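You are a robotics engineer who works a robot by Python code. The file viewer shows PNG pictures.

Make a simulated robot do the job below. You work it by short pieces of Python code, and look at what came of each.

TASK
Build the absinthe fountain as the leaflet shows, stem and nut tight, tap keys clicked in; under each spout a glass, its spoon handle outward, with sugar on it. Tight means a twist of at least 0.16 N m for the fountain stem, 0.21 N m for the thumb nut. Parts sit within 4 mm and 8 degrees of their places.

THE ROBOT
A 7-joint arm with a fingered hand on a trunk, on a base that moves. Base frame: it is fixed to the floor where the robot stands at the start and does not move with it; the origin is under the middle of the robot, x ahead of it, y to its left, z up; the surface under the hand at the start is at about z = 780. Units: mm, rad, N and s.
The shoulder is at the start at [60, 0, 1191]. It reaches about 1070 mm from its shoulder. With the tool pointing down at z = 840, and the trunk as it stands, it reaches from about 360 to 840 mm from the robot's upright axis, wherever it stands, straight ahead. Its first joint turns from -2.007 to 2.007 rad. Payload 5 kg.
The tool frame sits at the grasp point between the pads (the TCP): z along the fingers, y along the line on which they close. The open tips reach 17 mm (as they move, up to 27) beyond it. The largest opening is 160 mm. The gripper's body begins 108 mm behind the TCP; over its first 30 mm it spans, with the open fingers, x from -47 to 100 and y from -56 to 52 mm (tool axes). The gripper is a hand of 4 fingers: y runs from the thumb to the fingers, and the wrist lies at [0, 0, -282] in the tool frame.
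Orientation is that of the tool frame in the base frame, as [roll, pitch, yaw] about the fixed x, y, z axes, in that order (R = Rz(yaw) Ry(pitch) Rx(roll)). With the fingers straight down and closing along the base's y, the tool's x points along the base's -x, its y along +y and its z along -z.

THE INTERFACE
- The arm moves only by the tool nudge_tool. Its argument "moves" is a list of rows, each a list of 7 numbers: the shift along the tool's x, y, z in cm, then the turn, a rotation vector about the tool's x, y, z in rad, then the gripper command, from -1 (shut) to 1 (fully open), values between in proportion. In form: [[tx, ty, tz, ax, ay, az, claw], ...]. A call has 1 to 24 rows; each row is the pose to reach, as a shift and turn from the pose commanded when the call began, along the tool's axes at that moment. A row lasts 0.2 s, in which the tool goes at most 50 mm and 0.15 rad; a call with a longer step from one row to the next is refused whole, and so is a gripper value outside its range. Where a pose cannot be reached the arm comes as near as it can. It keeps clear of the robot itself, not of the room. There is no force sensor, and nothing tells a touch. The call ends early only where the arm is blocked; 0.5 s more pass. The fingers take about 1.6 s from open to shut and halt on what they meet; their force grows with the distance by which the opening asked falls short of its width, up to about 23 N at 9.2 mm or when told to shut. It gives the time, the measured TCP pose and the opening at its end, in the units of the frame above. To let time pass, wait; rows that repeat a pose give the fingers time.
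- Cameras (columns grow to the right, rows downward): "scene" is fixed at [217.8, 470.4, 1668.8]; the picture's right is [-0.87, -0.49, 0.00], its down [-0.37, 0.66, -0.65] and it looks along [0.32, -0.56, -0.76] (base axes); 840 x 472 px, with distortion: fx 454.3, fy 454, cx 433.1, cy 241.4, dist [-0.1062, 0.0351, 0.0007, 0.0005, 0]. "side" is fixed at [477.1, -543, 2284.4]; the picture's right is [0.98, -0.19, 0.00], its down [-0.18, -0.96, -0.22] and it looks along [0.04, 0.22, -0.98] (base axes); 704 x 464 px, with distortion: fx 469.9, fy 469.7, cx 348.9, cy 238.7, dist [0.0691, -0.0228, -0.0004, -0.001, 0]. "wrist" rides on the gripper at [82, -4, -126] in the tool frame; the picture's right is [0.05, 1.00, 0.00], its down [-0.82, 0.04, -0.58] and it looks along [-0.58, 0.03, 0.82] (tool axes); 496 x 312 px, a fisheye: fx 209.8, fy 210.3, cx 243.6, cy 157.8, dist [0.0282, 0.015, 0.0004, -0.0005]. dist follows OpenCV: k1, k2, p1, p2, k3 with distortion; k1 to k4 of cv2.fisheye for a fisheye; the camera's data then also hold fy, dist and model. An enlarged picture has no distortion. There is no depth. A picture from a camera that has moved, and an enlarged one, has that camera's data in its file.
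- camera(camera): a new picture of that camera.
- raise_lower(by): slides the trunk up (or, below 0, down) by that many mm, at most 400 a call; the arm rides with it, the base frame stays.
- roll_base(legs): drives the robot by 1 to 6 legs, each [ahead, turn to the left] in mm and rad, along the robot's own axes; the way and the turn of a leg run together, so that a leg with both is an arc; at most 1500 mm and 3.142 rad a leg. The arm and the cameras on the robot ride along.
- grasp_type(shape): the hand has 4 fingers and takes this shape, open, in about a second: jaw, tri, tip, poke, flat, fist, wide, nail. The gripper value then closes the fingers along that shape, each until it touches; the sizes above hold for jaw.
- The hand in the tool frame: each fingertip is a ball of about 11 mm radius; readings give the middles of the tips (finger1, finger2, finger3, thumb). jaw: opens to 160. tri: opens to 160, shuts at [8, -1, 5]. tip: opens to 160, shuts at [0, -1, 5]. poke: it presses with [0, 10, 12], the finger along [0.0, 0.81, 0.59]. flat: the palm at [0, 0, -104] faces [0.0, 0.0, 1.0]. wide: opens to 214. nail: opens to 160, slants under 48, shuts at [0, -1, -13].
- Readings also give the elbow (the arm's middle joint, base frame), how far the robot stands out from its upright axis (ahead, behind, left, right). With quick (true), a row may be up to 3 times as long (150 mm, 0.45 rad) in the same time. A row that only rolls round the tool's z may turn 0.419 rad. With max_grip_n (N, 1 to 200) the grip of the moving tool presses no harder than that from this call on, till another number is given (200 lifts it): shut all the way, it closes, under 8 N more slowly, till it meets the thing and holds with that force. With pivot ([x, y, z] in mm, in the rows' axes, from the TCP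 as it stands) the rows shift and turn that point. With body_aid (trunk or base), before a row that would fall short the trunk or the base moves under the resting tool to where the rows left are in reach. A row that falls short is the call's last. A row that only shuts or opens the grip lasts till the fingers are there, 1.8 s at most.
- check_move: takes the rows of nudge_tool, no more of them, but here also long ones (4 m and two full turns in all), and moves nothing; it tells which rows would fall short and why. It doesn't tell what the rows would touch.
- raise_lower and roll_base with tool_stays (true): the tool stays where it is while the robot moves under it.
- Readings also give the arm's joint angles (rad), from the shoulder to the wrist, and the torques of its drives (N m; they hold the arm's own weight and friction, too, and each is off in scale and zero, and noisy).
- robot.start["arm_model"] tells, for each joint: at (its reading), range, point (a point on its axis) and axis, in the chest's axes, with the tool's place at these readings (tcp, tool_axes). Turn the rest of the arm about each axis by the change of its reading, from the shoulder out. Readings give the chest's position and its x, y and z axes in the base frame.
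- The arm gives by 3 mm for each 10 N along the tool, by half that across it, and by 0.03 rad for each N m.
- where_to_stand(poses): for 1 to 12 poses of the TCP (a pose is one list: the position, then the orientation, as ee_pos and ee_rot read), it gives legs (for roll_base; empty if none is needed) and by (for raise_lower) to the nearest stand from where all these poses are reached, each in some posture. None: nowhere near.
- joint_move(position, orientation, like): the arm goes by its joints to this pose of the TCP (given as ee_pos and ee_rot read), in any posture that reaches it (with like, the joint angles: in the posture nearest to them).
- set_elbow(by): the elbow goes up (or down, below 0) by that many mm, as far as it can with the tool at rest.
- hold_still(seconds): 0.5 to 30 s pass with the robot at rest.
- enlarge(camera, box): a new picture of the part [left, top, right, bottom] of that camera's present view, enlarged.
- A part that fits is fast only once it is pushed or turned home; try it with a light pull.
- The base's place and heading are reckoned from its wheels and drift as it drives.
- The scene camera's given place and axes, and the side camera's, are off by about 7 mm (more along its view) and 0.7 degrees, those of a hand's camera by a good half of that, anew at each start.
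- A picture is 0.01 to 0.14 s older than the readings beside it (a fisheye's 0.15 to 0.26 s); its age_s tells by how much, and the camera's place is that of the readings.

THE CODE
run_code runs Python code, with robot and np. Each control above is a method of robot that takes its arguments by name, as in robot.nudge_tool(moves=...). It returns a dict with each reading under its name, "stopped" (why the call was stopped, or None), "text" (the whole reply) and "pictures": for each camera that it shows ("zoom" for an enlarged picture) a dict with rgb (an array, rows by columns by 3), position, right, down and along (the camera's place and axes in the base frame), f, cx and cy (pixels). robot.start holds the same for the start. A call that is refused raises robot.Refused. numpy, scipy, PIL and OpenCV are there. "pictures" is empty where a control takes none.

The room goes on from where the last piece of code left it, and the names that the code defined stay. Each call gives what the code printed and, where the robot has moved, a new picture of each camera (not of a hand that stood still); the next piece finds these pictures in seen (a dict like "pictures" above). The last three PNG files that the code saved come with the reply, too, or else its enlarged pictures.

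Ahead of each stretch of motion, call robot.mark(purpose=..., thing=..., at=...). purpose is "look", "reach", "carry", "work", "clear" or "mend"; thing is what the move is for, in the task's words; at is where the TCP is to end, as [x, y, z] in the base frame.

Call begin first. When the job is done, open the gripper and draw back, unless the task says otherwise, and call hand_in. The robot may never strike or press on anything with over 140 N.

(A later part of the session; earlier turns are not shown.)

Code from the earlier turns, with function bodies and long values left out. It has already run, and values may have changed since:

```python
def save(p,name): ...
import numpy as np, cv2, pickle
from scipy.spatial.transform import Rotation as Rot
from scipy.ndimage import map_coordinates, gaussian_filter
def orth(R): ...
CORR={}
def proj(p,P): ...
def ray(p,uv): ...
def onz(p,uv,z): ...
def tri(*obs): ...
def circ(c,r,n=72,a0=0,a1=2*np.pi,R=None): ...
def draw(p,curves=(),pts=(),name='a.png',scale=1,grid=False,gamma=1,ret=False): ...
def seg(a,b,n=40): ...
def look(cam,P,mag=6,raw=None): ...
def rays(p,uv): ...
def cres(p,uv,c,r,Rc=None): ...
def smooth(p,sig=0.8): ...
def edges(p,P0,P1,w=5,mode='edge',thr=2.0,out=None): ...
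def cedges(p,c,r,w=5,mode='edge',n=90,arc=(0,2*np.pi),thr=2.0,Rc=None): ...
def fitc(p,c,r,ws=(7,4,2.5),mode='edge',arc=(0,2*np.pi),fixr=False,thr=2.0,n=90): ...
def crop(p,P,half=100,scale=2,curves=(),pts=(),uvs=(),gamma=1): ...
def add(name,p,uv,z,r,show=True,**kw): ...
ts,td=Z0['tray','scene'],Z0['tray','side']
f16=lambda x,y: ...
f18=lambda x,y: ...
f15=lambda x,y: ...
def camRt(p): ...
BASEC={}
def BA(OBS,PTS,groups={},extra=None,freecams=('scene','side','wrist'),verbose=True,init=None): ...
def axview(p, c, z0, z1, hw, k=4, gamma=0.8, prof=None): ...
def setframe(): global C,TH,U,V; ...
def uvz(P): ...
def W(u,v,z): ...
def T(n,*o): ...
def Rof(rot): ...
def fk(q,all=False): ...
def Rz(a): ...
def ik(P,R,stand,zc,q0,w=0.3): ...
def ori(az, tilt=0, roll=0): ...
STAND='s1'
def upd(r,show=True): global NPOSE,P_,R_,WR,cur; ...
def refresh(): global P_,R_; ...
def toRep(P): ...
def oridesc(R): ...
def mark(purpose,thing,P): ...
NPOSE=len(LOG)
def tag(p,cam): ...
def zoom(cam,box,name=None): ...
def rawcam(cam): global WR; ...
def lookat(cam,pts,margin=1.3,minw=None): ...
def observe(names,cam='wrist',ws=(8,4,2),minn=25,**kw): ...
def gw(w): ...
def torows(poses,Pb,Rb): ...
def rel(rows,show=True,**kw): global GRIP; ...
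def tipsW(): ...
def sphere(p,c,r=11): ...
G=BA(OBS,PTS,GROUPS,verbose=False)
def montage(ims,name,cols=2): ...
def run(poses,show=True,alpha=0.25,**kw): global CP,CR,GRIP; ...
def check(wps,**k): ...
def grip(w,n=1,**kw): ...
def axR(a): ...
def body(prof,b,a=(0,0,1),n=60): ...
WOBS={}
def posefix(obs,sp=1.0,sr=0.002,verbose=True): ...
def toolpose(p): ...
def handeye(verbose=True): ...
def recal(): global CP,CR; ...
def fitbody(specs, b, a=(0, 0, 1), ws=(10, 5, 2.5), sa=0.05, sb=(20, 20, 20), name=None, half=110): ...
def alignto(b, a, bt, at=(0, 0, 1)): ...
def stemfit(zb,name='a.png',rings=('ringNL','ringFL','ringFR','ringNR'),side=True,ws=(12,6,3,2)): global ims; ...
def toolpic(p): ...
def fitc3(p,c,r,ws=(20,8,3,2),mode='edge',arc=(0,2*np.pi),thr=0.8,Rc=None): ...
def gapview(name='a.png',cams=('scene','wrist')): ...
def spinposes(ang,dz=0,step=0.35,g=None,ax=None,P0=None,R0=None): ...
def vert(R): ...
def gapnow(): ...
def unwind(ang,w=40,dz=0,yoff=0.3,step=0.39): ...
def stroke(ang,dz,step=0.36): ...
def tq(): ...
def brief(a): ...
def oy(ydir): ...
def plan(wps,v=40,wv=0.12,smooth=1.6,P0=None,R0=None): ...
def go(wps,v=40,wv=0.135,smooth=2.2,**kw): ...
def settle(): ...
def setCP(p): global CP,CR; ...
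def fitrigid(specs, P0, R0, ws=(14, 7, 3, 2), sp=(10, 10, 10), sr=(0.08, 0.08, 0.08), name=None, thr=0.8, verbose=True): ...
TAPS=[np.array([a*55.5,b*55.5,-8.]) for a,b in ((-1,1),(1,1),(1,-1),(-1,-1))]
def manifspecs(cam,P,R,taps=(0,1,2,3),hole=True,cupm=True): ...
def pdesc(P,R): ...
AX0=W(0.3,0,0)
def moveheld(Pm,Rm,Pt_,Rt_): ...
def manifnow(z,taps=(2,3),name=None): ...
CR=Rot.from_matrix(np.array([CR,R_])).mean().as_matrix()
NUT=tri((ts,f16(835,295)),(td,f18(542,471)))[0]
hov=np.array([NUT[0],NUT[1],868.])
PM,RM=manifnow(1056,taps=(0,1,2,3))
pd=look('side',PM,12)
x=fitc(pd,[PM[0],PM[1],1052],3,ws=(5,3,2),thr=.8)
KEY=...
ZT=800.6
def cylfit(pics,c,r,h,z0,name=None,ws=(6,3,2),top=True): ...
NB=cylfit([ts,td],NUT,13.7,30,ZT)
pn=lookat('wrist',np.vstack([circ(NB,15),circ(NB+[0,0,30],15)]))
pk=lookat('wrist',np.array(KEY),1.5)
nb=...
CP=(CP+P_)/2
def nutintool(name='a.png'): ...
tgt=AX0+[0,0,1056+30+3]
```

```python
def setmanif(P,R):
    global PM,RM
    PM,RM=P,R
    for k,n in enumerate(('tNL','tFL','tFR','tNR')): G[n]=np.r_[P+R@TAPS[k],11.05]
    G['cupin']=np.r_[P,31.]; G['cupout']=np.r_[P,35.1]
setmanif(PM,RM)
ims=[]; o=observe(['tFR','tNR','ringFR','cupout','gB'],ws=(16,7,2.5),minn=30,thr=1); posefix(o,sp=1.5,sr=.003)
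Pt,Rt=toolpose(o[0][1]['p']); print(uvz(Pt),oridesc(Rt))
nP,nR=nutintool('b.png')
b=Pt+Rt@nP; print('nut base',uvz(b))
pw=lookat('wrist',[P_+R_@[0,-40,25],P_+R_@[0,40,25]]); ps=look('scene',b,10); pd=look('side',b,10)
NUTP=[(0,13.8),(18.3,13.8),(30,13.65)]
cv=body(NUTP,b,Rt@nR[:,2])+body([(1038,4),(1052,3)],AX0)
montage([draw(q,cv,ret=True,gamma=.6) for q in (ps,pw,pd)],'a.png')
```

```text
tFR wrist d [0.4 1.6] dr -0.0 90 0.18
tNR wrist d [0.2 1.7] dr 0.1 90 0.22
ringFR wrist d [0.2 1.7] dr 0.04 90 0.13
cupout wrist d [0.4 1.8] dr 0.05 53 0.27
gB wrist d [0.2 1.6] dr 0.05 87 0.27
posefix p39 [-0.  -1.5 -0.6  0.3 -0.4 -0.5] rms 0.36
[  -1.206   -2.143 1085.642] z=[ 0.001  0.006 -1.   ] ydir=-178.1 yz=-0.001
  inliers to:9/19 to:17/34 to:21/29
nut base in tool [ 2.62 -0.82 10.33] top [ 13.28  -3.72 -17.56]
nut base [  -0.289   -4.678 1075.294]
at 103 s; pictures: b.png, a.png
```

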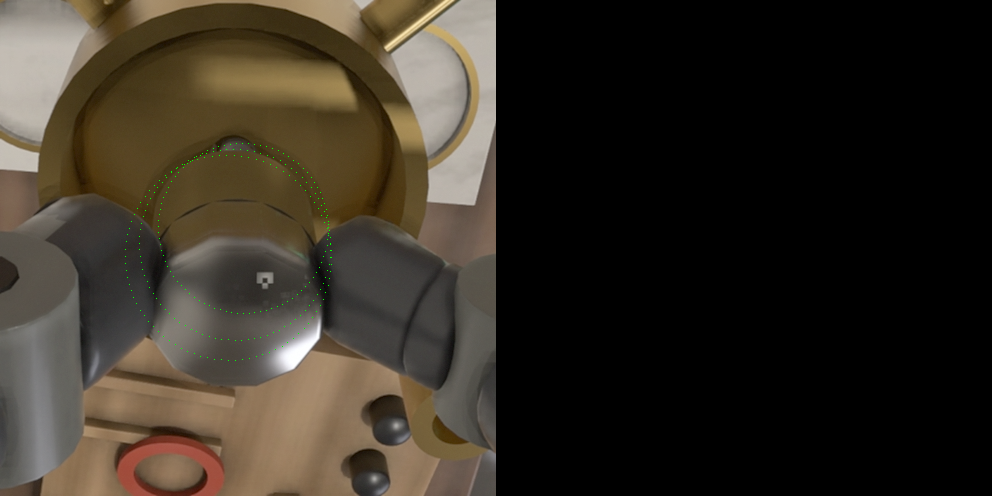

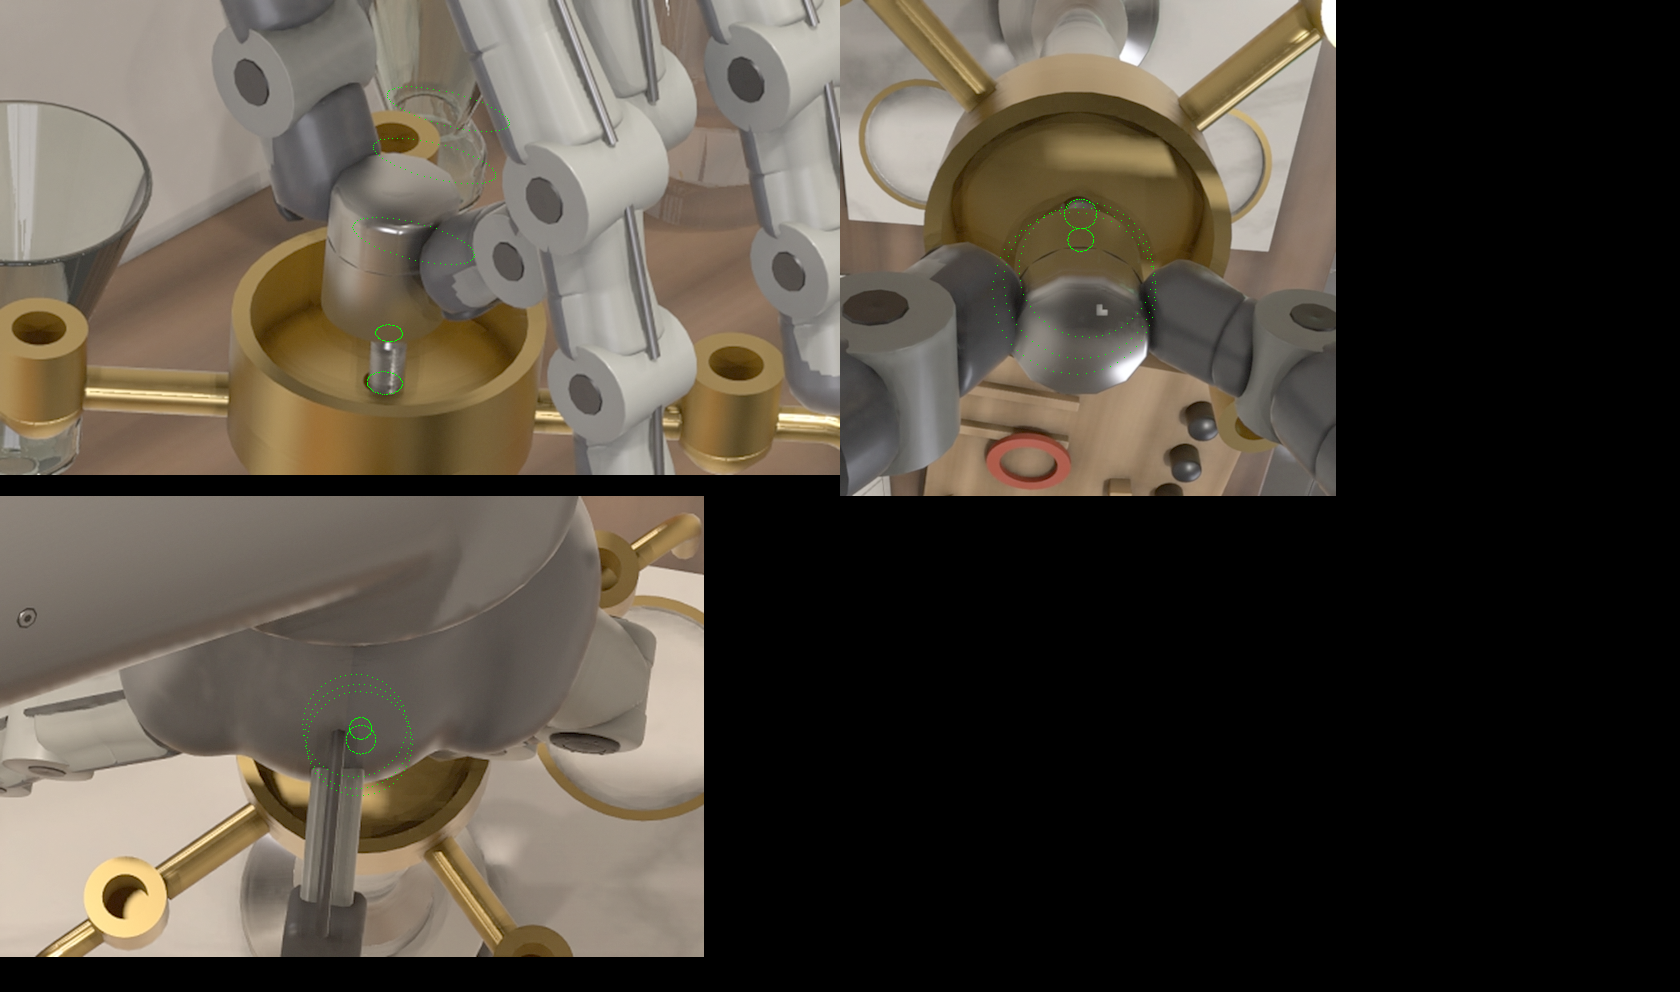

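```python
b=Pt+Rt@np.array([-3.1,-.6,28.5])
sp=[(pw,(0,0,30),13.65,'edge',(100,260)),(pw,(0,0,18.3),13.8,'dark',(-60,60)),(ps,(0,0,30),13.65,'edge',(100,260)),(ps,(0,0,18.3),13.8,'dark',(-80,20)),(ps,(0,0,0),13.8,'edge',(-85,30))]
b,Rn_=fitrigid(sp,b,np.eye(3),ws=(7,4,2.5),sr=(.02,.02,1e-4),sp=(3,3,3),thr=.5,name='a.png'); print(pdesc(b,Rn_),'in tool',(b-Pt)@Rt)
```

```text
inliers wr:6/23 wr:12/24 sc:16/30 sc:13/23 sc:17/31
uvz [   0.19    1.27 1058.99] lean [-0.035 -0.004] yaw 20.51 in tool [-3.212 -1.474 26.673]
at 103 s; pictures: a.png
```

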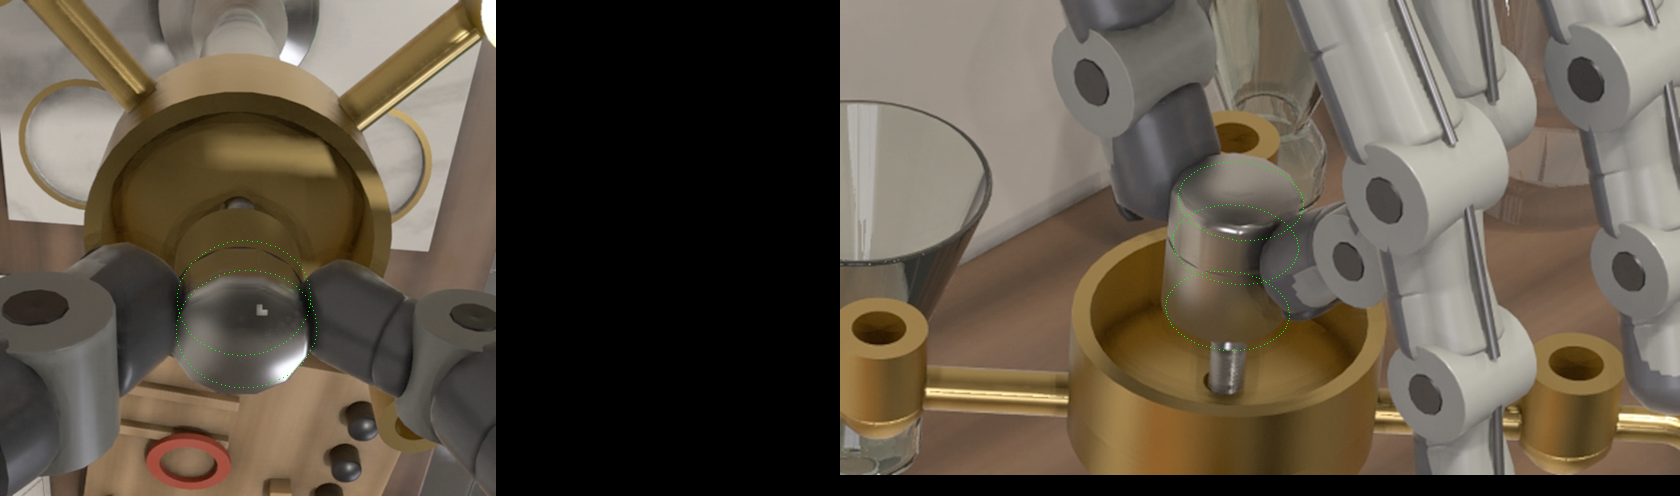

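```python
tp_,e=tri((ps,(394,192)),(pw,(241,338))); print(uvz(tp_),e)
sp=[(pw,(0,0,30),13.65,'edge',(100,260)),(pw,(0,0,18.3),13.8,'dark',(-60,60)),(pw,(0,0,0),13.8,'edge',(-70,70)),(ps,(0,0,30),13.65,'edge',(100,290)),(ps,(0,0,18.3),13.8,'dark',(-80,20)),(ps,(0,0,0),13.8,'edge',(-85,30))]
b,Rn_=fitrigid(sp,tp_-[0,0,30],np.eye(3),ws=(5,3,2.5),sr=(.02,.02,1e-4),sp=(3,3,3),thr=.5,name='a.png'); print(pdesc(b,Rn_),'in tool',(b-Pt)@Rt)
```

```text
[   0.365    1.77  1090.658] [0.26, 0.26]
  inliers wr:28/45 wr:45/47 wr:46/47 sc:32/42 sc:44/46 sc:44/48
uvz [   0.99    1.85 1060.77] lean [-0.022 -0.005] yaw 20.50 in tool [-3.771 -2.305 24.896]
at 103 s; pictures: a.png
```

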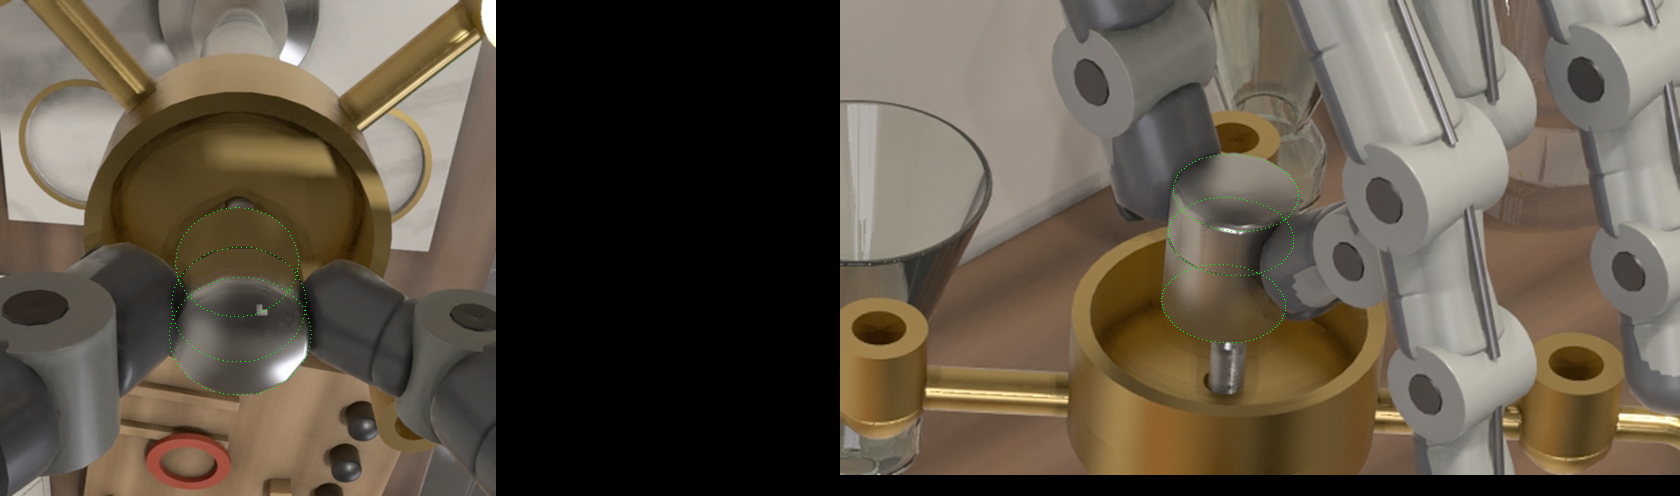

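```python
tp=[Pt+Rt@np.array(t) for t in cur['fingertips']]
ps2=look('scene',b+[0,0,25],12)
L=[draw(q,[sphere(q,x) for x in (tp[1],tp[3],tp[0],tp[2])],tp,ret=True,gamma=.7,scale=s) for q,s in ((ps2,1.2),(pw,1.4))]
montage(L,'a.png')
print([uvz(t).round(1) for t in tp])
```

```text
[array([ -97.8,  -35.4, 1081.9]), array([ -22.4,   -2.8, 1080. ]), array([ -95.8,   25.6, 1081.4]), array([  21.5,   -1. , 1082.9])]
at 103 s; pictures: a.png
```

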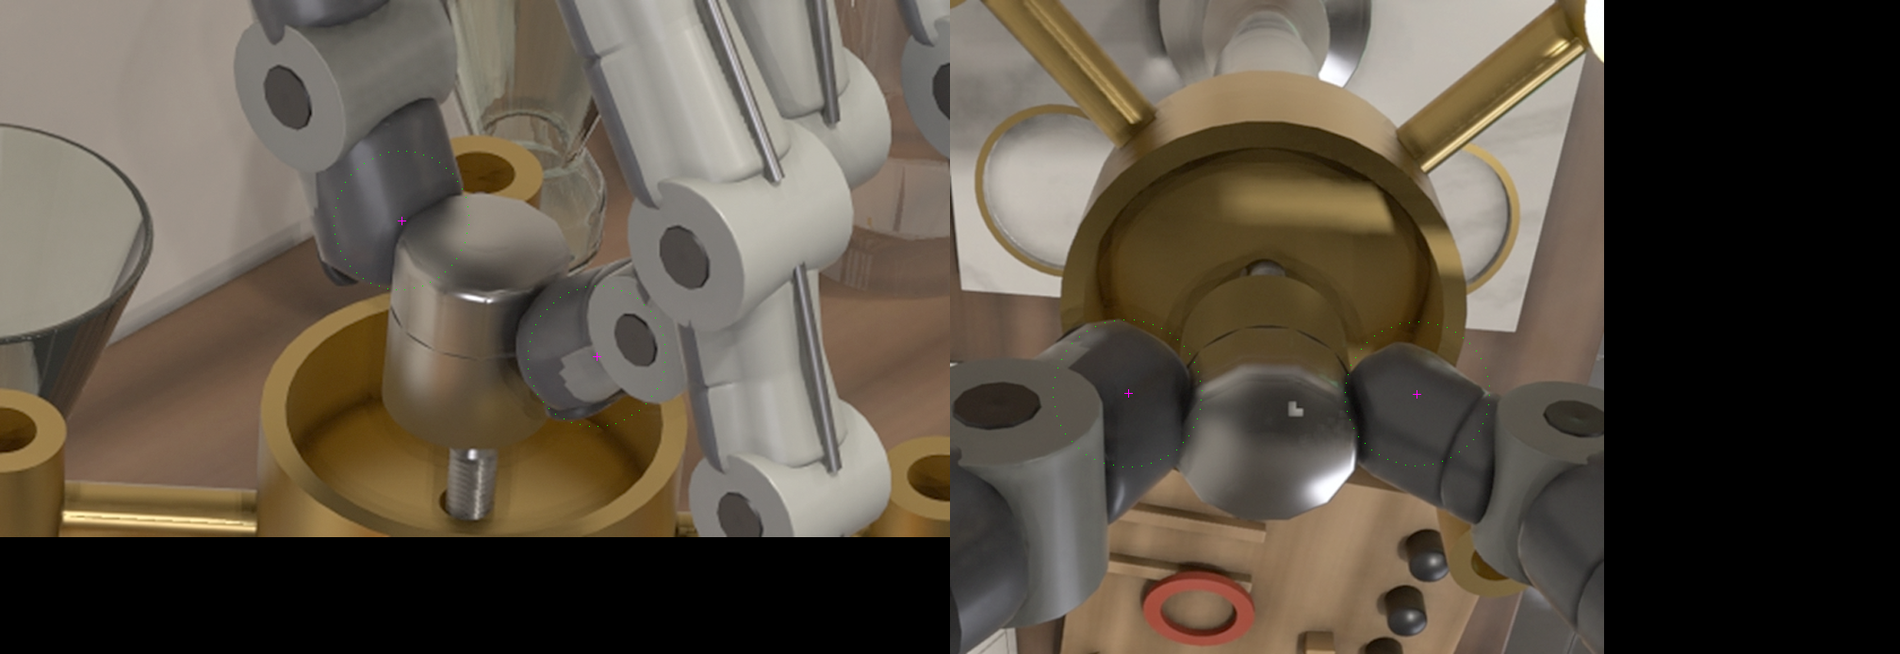

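```python
def blob(p,uv,rad=30):
    im=p['rgb'].astype(float).mean(2); y,x=np.mgrid[:im.shape[0],:im.shape[1]]; u=np.array(uv,float)
    c=im[int(u[1])-2:int(u[1])+3,int(u[0])-2:int(u[0])+3].mean(); m=(np.abs(gaussian_filter(im,1)-c)<max(9,0.22*c))&(np.hypot(x-u[0],y-u[1])<rad)
    from scipy.ndimage import label
    lb,_=label(m); m=lb==lb[int(u[1]),int(u[0])]; return np.array([x[m].mean(),y[m].mean()]),m.sum()
for nm,a,bb in (('thumb',(288/1.2,97/1.2),(48/1.4,404/1.4)),('finger',(636/1.2,340/1.2),(622/1.4,418/1.4))):
    ua,na=blob(ps2,a,32); ub,nb_=blob(pw,bb,38); print(a,ua,na,bb,ub,nb_)
    t1,d1=ray(pw,ub); t2,d2=ray(ps2,ua); s=np.linalg.solve(np.c_[d1,-d2,-2*Rt[:,0]],t2-t1)
    print(nm,'h',s[2].round(2),'centre in tool',((t1+s[0]*d1-s[2]*Rt[:,0]-Pt)@Rt).round(2))
print(cur['fingertips'])
```

```text
(240.0, 80.83333333333334) [251.746  83.481] 1333 (34.285714285714285, 288.5714285714286) [ 32.357 278.1  ] 2152
thumb h 16.76 centre in tool [  0.58 -35.61 -21.91]
(530.0, 283.33333333333337) [535.117 281.947] 1704 (444.28571428571433, 298.5714285714286) [438.489 305.538] 2472
finger h 11.41 centre in tool [ -0.79  32.28 -13.79]
[[30.0, 97.7, 3.5], [0.0, 21.2, 5.6], [-30.9, 93.6, 4.3], [-0.4, -22.7, 2.8]]
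at 103 s; pictures: none, as the robot has not moved
```

```python
for nm,ua,ub in (('thumb',(288/1.2,97/1.2),(48/1.4,404/1.4)),('finger',(636/1.2,340/1.2),(622/1.4,418/1.4))):
    t1,d1=ray(pw,ub); t2,d2=ray(ps2,ua); s=np.linalg.solve(np.c_[d1,-d2,-2*Rt[:,0]],t2-t1)
    print(nm,'h',s[2].round(2),'centre in tool',((t1+s[0]*d1-s[2]*Rt[:,0]-Pt)@Rt).round(2))
# spare fingers' caps in the scene camera, for their spacing
print(CORR['wrist'],BASEC)
```

```text
thumb h 18.71 centre in tool [ -1.55 -34.71 -24.8 ]
finger h 13.33 centre in tool [ -0.75  32.7  -14.66]
[-0.677  1.731  0.972  0.004  0.008  0.003] {'s1': array([-3.026, -0.644,  0.018])}
at 103 s; pictures: none, as the robot has not moved
```

```python
AX0=W(0.45,-0.05,0)
CP=Pt.copy()+0.3*(CP-P_)
a_=Rn_[:,2]; dR=axR(a_*[.6,.6,1]).T
Pn=AX0+[0,0,1055]+dR@(Pt-b)+(CP-Pt); Rn=dR@CR
mark('carry','thumb nut',Pn-[0,0,9])
r=go([(Pn,Rn,0,4),(Pn-[0,0,9],None,0,3.5)],alpha=0)
def nutfit(zb,name='a.png',land=('tFR','tNR','ringFR','cupout'),ws=(7,4,2.5)):
    global ims,Pt,Rt
    ims=[]; o=observe(land,ws=(16,7,2.5),minn=30,thr=1); posefix(o,sp=1.5,sr=.003); Pt,Rt=toolpose(o[0][1]['p'])
    b=AX0+[0,0,zb]; pw=lookat('wrist',[P_+R_@[0,-40,15],P_+R_@[0,40,15]]); ps=look('scene',b+[0,0,15],10)
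    sp=[(pw,(0,0,30),13.65,'edge',(100,260)),(pw,(0,0,18.3),13.8,'dark',(-60,60)),(ps,(0,0,30),13.65,'edge',(100,290)),(ps,(0,0,18.3),13.8,'dark',(-80,40))]
    b,Rn_=fitrigid(sp,b,np.eye(3),ws=ws,sr=(.01,.01,1e-4),sp=(1,1,3),thr=.5,name=name); print(pdesc(b,Rn_),'in tool',((b-Pt)@Rt).round(1),'tool',uvz(Pt).round(1))
    return b
b=nutfit(1046)
```

```text
t 105.3 stop None uvz [  -0.1    0.1 1073.7] ori z=[-0.016 -0.003 -1.   ] ydir=-178.0 yz=0.016 w 24.6 
  q [0.93, 0.625, 1.557, 2.14, -1.077, 1.325, -2.902] tau [-1.4, -10.78, 5.75, -9.94, -0.01, -0.02, -0.07]
  cmd [  -1.    -3.8 1071.6] err [1.  3.9 2.1] [-0.001  0.003  0.001] rows 7 tips [0.7, 20.1, 5.4] [-0.4, -22.7, 2.8]
tFR wrist d [-1.3 -0.2] dr -0.26 90 0.21
tNR wrist d [ 0.9 -1.1] dr -0.15 84 0.27
ringFR wrist d [-1.2  0.1] dr -0.3 90 0.13
cupout wrist d [-0.6 -2. ] dr -0.87 67 0.27
posefix p40 [ 0.4  1.9 -2.8 -0.9 -2.4 -0.6] rms 0.34
  inliers wr:17/27 wr:12/20 sc:35/46 sc:35/43
uvz [   1.9    -1.59 1045.9 ] lean [-0.017  0.046] yaw 20.50 in tool [ 1.8 -2.3 31.2] tool [  -0.     0.2 1077.1]
at 105 s; pictures: scene, wrist, side, a.png
```

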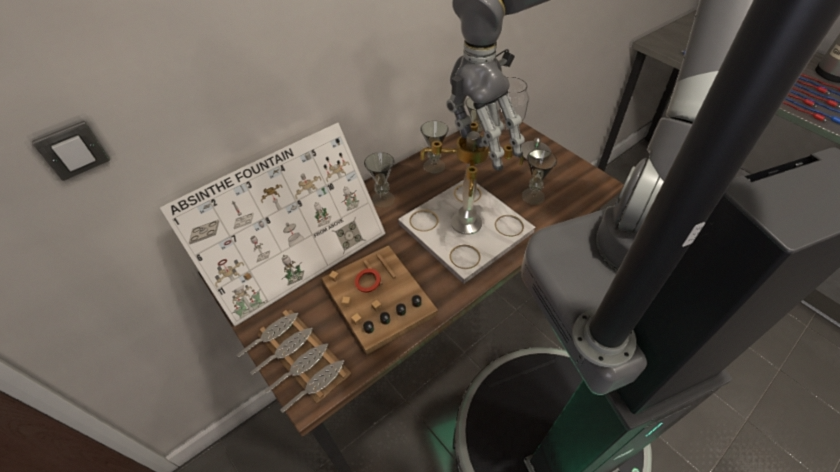

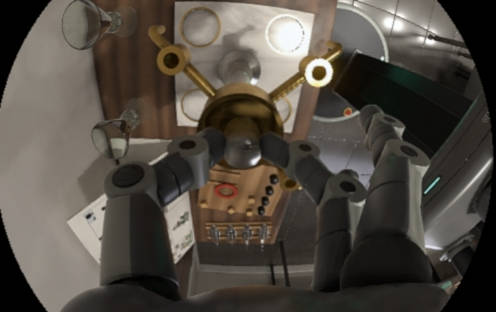

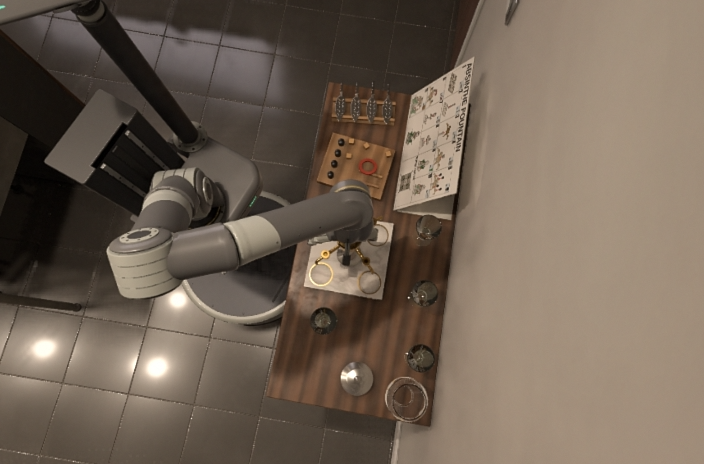

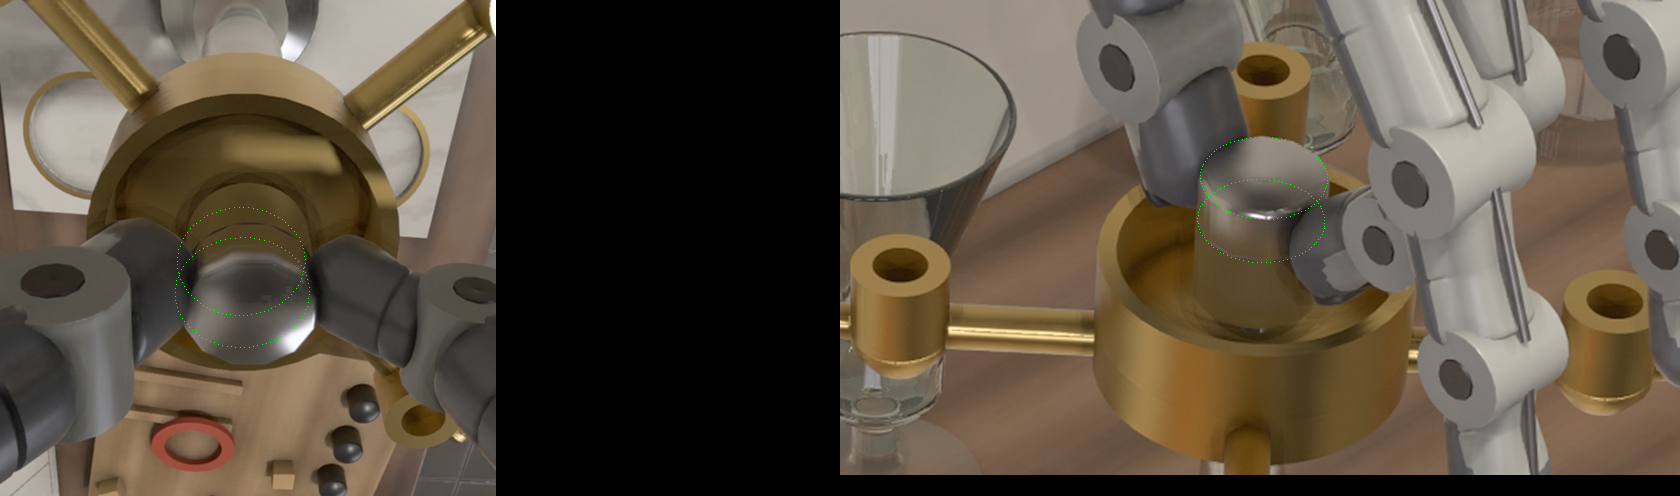

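```python
settle(); print(uvz(P_),cur['joint torques'])
ims=[]; o=observe(('tFR','tNR','ringFR','cupout'),ws=(16,7,2.5),minn=30,thr=1); posefix(o,sp=1.5,sr=.003); Pt,Rt=toolpose(o[0][1]['p']); print(uvz(Pt))
pw=lookat('wrist',[P_+R_@[0,-40,15],P_+R_@[0,40,15]]); ps=look('scene',AX0+[0,0,1061],10)
montage([draw(q,ret=True,gamma=.7,grid=True,scale=1.1) for q in (ps,pw)],'a.png')
```

```text
[  -0.255   -0.523 1074.   ] [-1.64, -9.86, 5.67, -10.55, -0.12, 0.02, -0.05]
tFR wrist d [-0.9  0.1] dr -0.1 90 0.16
tNR wrist d [-0.3 -0. ] dr 0.03 87 0.35
ringFR wrist d [-1.4  0.3] dr -0.08 90 0.15
cupout wrist d [-0.7 -0.3] dr -0.22 67 0.29
posefix p41 [-0.1  0.5 -0.7 -0.4 -2.2 -1.6] rms 0.29
[   0.236   -0.481 1074.886]
at 106 s; pictures: scene, wrist, side, a.png
```

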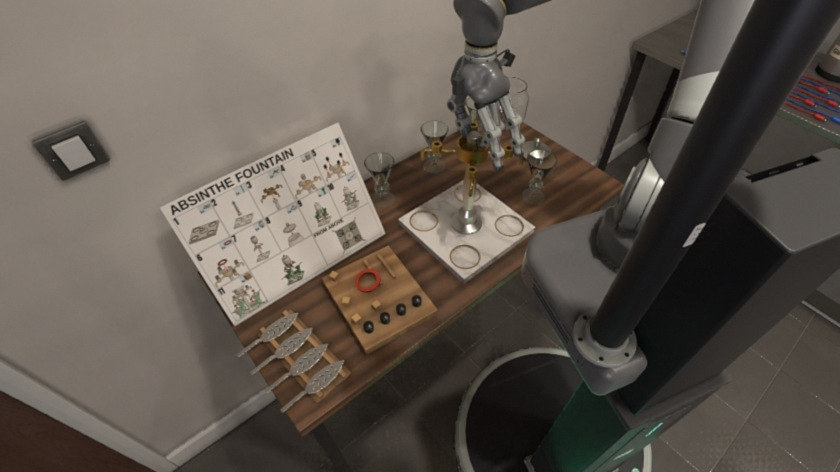

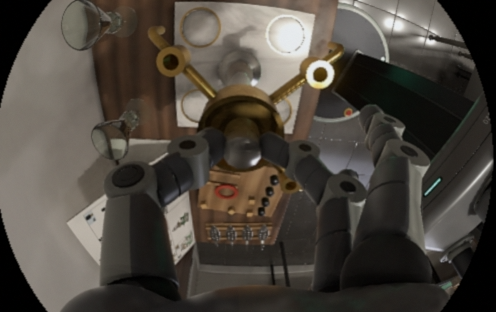

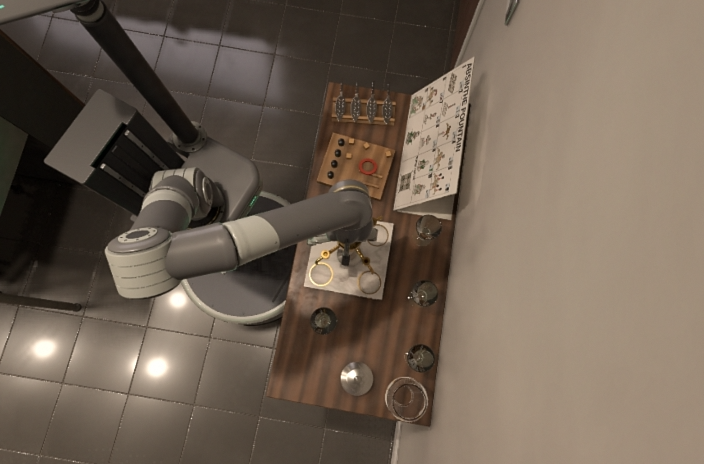

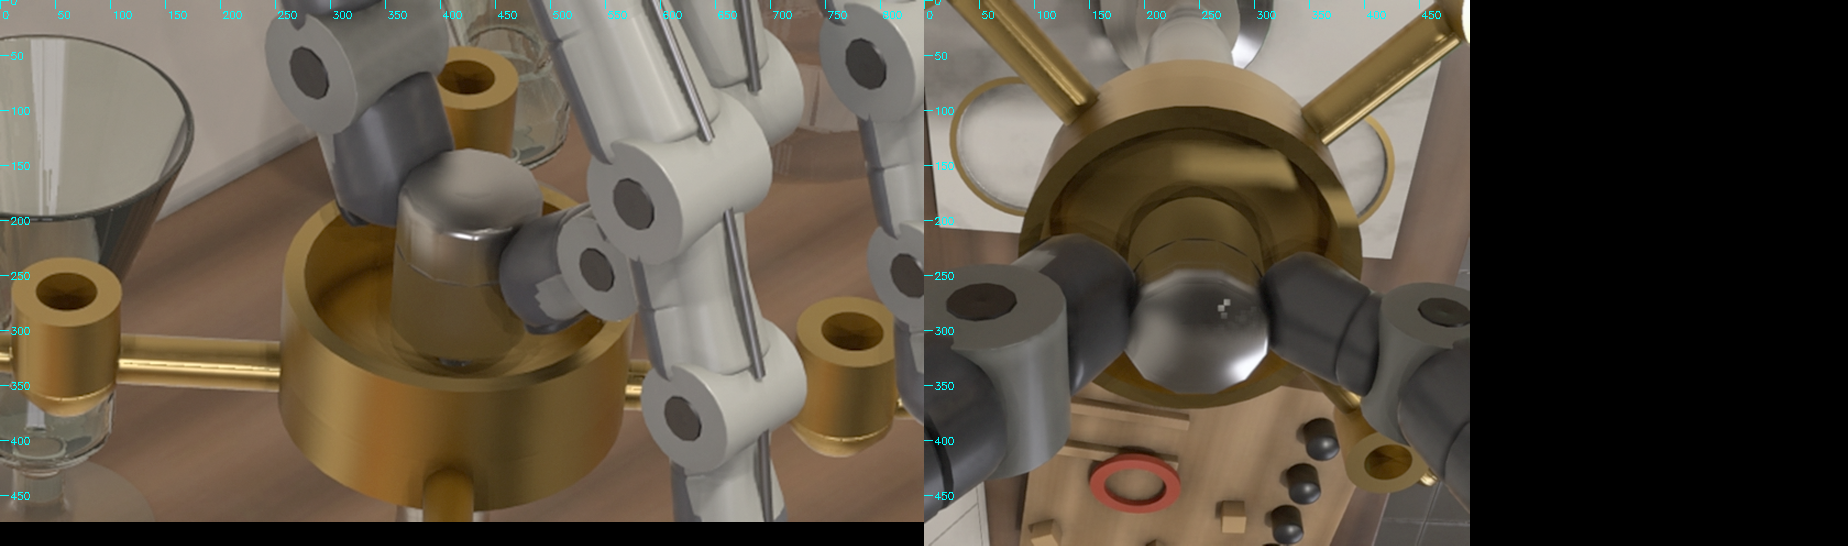

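```python
tp_,e=tri((ps,(428/1.1,190/1.1)),(pw,((1197-924)/1.1,333/1.1))); print(uvz(tp_),e)
sp=[(pw,(0,0,30),13.65,'edge',(100,260)),(pw,(0,0,18.3),13.8,'dark',(-60,60)),(pw,(0,0,0),13.8,'edge',(-70,70)),(ps,(0,0,30),13.65,'edge',(100,290)),(ps,(0,0,18.3),13.8,'dark',(-80,20)),(ps,(0,0,0),13.8,'edge',(-85,30))]
b,Rn_=fitrigid(sp,tp_-[0,0,30],np.eye(3),ws=(5,3,2.5),sr=(.02,.02,1e-4),sp=(3,3,3),thr=.5,name='a.png'); print(pdesc(b,Rn_),'in tool',(b-Pt)@Rt)
```

```text
[   3.075    3.463 1075.938] [3.94, 3.94]
  inliers wr:9/25 wr:10/21 wr:15/26 sc:9/18 sc:16/23 sc:22/29
uvz [   1.71    2.82 1046.21] lean [0.067 0.02 ] yaw 20.51 in tool [-3.265 -1.877 28.657]
at 106 s; pictures: a.png
```

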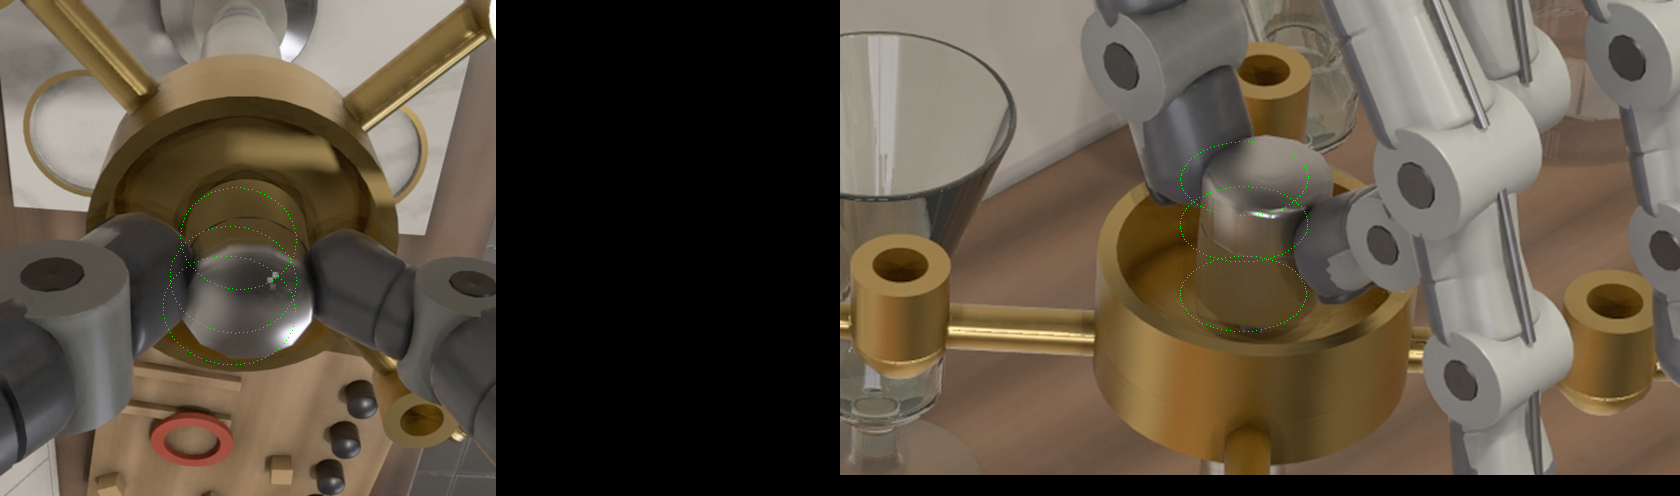

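```python
tp_,e=tri((ps,(427,175)),(pw,(248,303))); print(uvz(tp_),e)
b,Rn_=fitrigid(sp,tp_-[0,0,30],np.eye(3),ws=(5,3,2.5),sr=(.02,.02,1e-4),sp=(3,3,3),thr=.5,name='a.png'); print(pdesc(b,Rn_),'in tool',(b-Pt)@Rt)
```

```text
[   0.12     0.012 1077.272] [0.09, 0.09]
  inliers wr:31/47 wr:46/47 wr:48/48 sc:27/41 sc:37/46 sc:41/45
uvz [   0.15   -0.01 1047.44] lean [-0.006  0.011] yaw 20.50 in tool [-0.486 -0.204 27.448]
at 106 s; pictures: a.png
```

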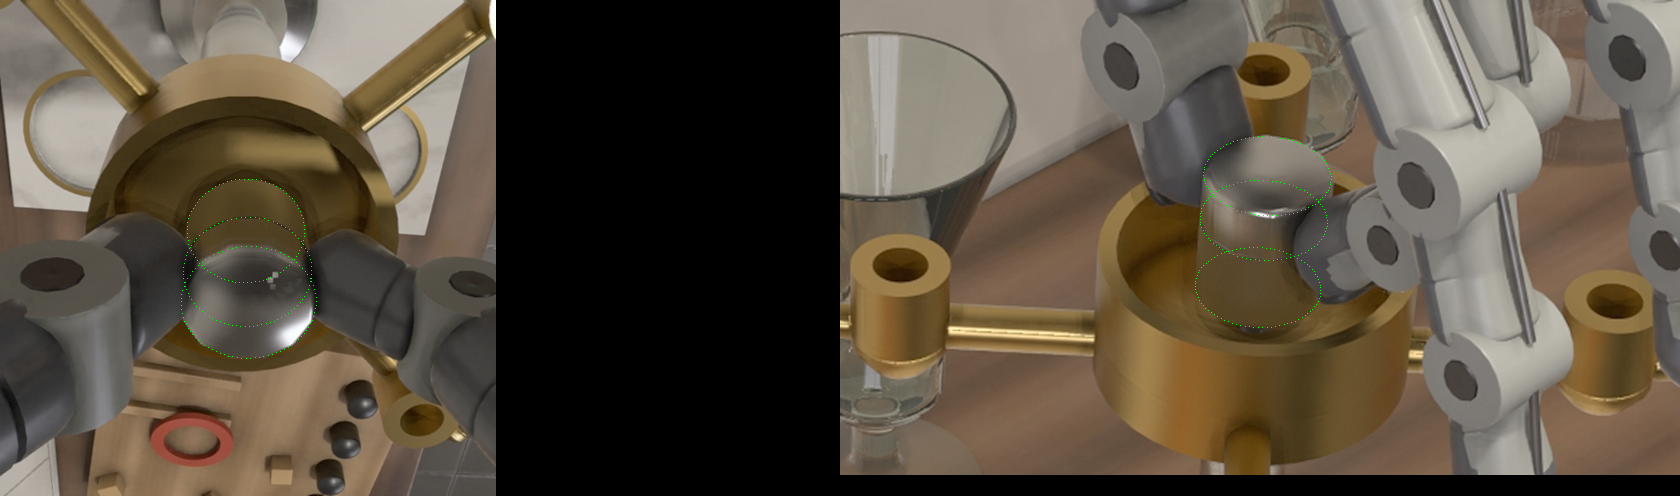

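```python
for k in sorted(WOBS):
    p=WOBS[k][0][1]['p']; Pt_,Rt_=p['tcp']; Rc=orth(np.array([p['right'],p['down'],p['along']]).T)
    print(k,((np.array(p['position'])-Pt_)@Rt_).round(2),Rot.from_matrix(Rt_.T@Rc).as_rotvec().round(4))
```

```text
p01 [  81.     -4.51 -125.72] [-0.492 -0.468  1.466]
p03 [  82.18   -5.47 -126.03] [-0.492 -0.466  1.467]
p06 [  82.02   -3.73 -125.62] [-0.49  -0.466  1.466]
p07 [  81.39   -3.69 -127.52] [-0.488 -0.47   1.469]
p08 [  82.78   -4.94 -126.02] [-0.493 -0.466  1.468]
p10 [  82.53   -3.14 -126.58] [-0.491 -0.468  1.467]
p23 [  82.4    -3.8  -126.12] [-0.49  -0.468  1.47 ]
p25 [  82.95   -2.03 -125.87] [-0.492 -0.465  1.467]
p29 [  83.8    -5.24 -126.13] [-0.492 -0.468  1.468]
p39 [  80.31   -5.81 -127.68] [-0.492 -0.466  1.467]
p40 [  83.48   -3.85 -125.21] [-0.492 -0.466  1.467]
p41 [  83.39   -4.22 -125.18] [-0.493 -0.464  1.468]
at 106 s; pictures: none, as the robot has not moved
```

```python
ms_=[]
for k in WOBS:
    p=WOBS[k][0][1]['p']; Pt_,Rt_=p['tcp']; Rc=orth(np.array([p['right'],p['down'],p['along']]).T); ms_.append(((np.array(p['position'])-Pt_)@Rt_,Rt_.T@Rc))
MT=np.array([82.2,-4.1,-126.1]); MR=Rot.from_matrix(np.array([m[1] for m in ms_])).mean().as_matrix()
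def camtcp(p):
    Rc=orth(np.array([p['right'],p['down'],p['along']]).T); R=Rc@MR.T; return np.array(p['position'])-R@MT,R
def tag(p,cam):
    p=dict(p); p['cam']=cam
    if cam=='wrist': p['stand']=STAND; p['pose']='p%03d'%NPOSE; p['tcp']=camtcp(p)
    return p
for k in WOBS:
    for n,f in WOBS[k]: f['p']['tcp']=camtcp(f['p'])
for k in ('p07','p40'): WOBS.pop(k,None)
recal(); Pt,Rt=toolpose(o[0][1]['p']); print(uvz(Pt),uvz(P_),uvz(CP))
CP=0.7*Pt+0.3*CP
r=run([(CP-[0,0,1.2],CR,-1),(CP-[0,0,2.4],CR,-1),(CP-[0,0,2.4],CR,gw(37))],alpha=0)
def nutz(z0,name=None):
    b=AX0+[0,0,z0]; ps=look('scene',b+[0,0,15],10); best=None
    for dz in (-3,-1.5,0,1.5,3):
        sp=[(ps,(0,0,30),13.65,'edge',(100,290)),(ps,(0,0,18.3),13.8,'dark',(-80,60))]
        bb,R=fitrigid(sp,b+[0,0,dz],np.eye(3),ws=(4,2.5),sr=(1e-4,)*3,sp=(.05,.05,3),thr=.5,verbose=False)
        sc=sum((abs(cres(ps,uv,bb+np.array(s[1]),s[2]))<.8).sum() for s in sp for uv in [cedges(ps,bb+np.array(s[1]),s[2],2.5,s[3],90,(0,2*np.pi),1.5)] if len(uv))
        if best is None or sc>best[0]: best=(sc,bb)
    if name: draw(ps,body(NUTP,best[1]),name=name,gamma=.7)
    print('nut base z %.2f score %d'%(best[1][2],best[0])); return best[1][2]
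zb=nutz(1044,'a.png')
```

```text
handeye [-0.7  1.8  0.8  4.1  7.8  2.6 -3.  -0.6 18.1] +- [0.3 0.3 0.3 0.7 1.3 1.8 0.8 1.1 2.1] rms 0.81
[  -0.163   -1.697 1073.714] [  -0.241   -0.561 1074.   ] [  -1.027   -3.879 1071.569]
t 107.6 stop None uvz [  -1.9   -1.3 1072.1] ori z=[-0.014 -0.    -1.   ] ydir=-178.0 yz=0.014 w 36.9 
  q [0.93, 0.627, 1.553, 2.142, -1.079, 1.321, -2.901] tau [-1.16, -10.81, 4.91, -11.44, -0.87, -0.99, -0.15]
  cmd [  -0.4   -2.4 1070.7] err [-1.5  1.   1.4] [0.001 0.001 0.001] rows 3 tips [0.2, 27.3, 6.1] [0.4, -29.4, 2.8]
nut base z 1042.73 score 55
at 108 s; pictures: scene, wrist, side, a.png
```

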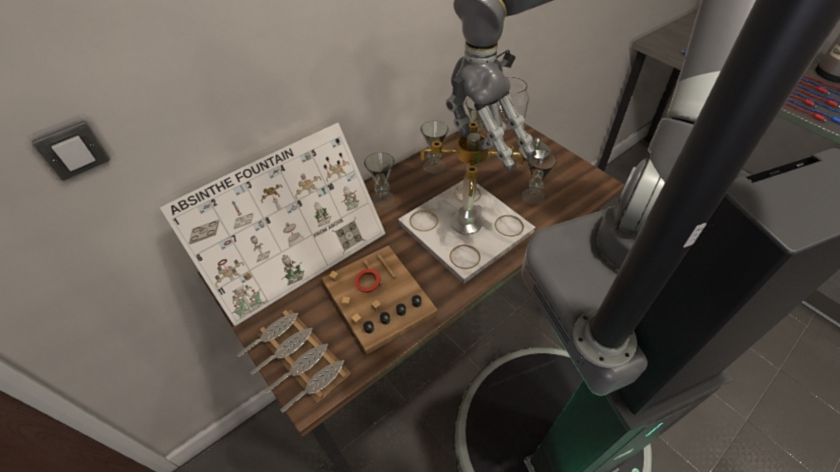

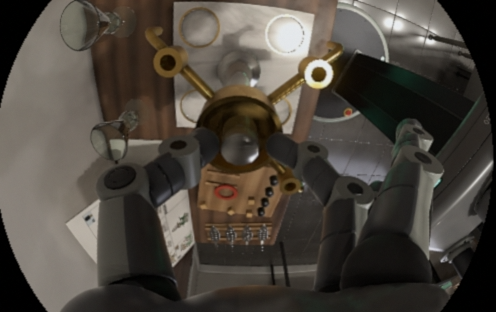

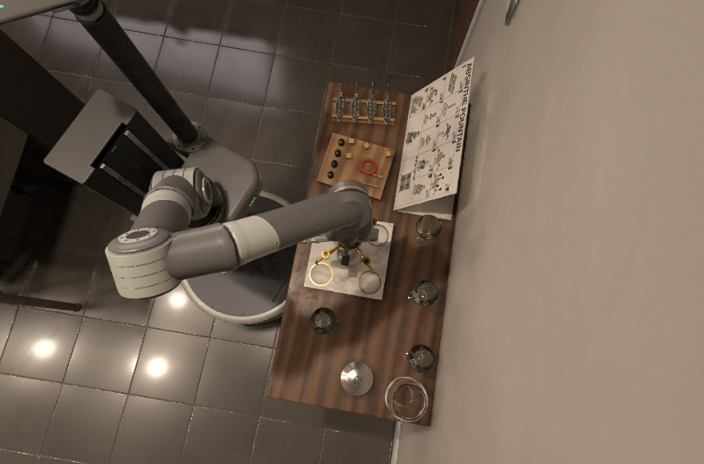

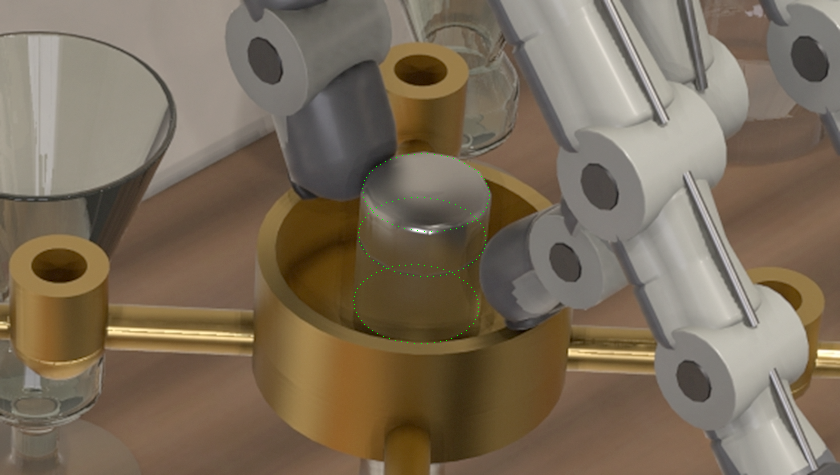

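```python
OFF=np.array([0,0,0.]); AXC=AX0.copy()
R1=vert(CR); P1=AXC+[0,0,1074.6]+0.3*R1[:,1]
mark('work','thumb nut',P1-[0,0,1.5])
r=run([(P1+[0,0,0.5],R1,gw(34)),(P1,R1,gw(30)),(P1,R1,-1)],alpha=0)
r=run([(P1-[0,0,.6],R1,-1)]+spinposes(6.0,-1.2,0.36,-1,ax=AXC,P0=P1-[0,0,.6]),alpha=0)
zb=nutz(1041.7,'a.png'); P2,R2=manifnow(1056,taps=(2,3))
```

```text
t 108.8 stop None uvz [  -0.2    0.4 1074.2] ori z=[-0.004 -0.001 -1.   ] ydir=-178.0 yz=0.004 w 27.3 
  q [0.932, 0.623, 1.562, 2.143, -1.077, 1.314, -2.894] tau [-2.26, -10.43, 5.94, -12.77, -0.57, -0.96, -0.15]
  cmd [   0.2   -0.1 1074.6] err [-0.3  0.5 -0.4] [-0.001  0.004  0.001] rows 3 tips [0.3, 21.1, 5.1] [0.3, -23.9, 1.9]
t 113.0 stop None uvz [  -1.8    0.9 1073.4] ori z=[-0.005  0.001 -1.   ] ydir=-162.3 yz=0.005 w 25.9 
  q [0.278, 0.126, 0.639, 2.149, -0.375, 1.049, 2.627] tau [-1.47, -11.9, -1.84, -13.53, -0.78, -1.11, 0.05]
  cmd [   0.2   -0.1 1072.8] err [-1.9  1.   0.6] [ 0.001  0.005 -0.009] rows 19 tips [-0.2, 20.7, 5.5] [0.1, -24.6, 2.9]
nut base z 1041.64 score 48
  inliers sc:31/35 sc:30/36 sc:47/48 sc:48/48 sc:46/48 sc:48/48 sc:45/46 sc:48/48 sc:2/6 sc:7/32 si:47/48 si:48/48 si:39/48 si:42/46
fixed uvz [   1.3    -0.19 1055.88] lean [-0.     0.001] yaw 0.30
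at 113 s; pictures: scene, wrist, side, a.png
```

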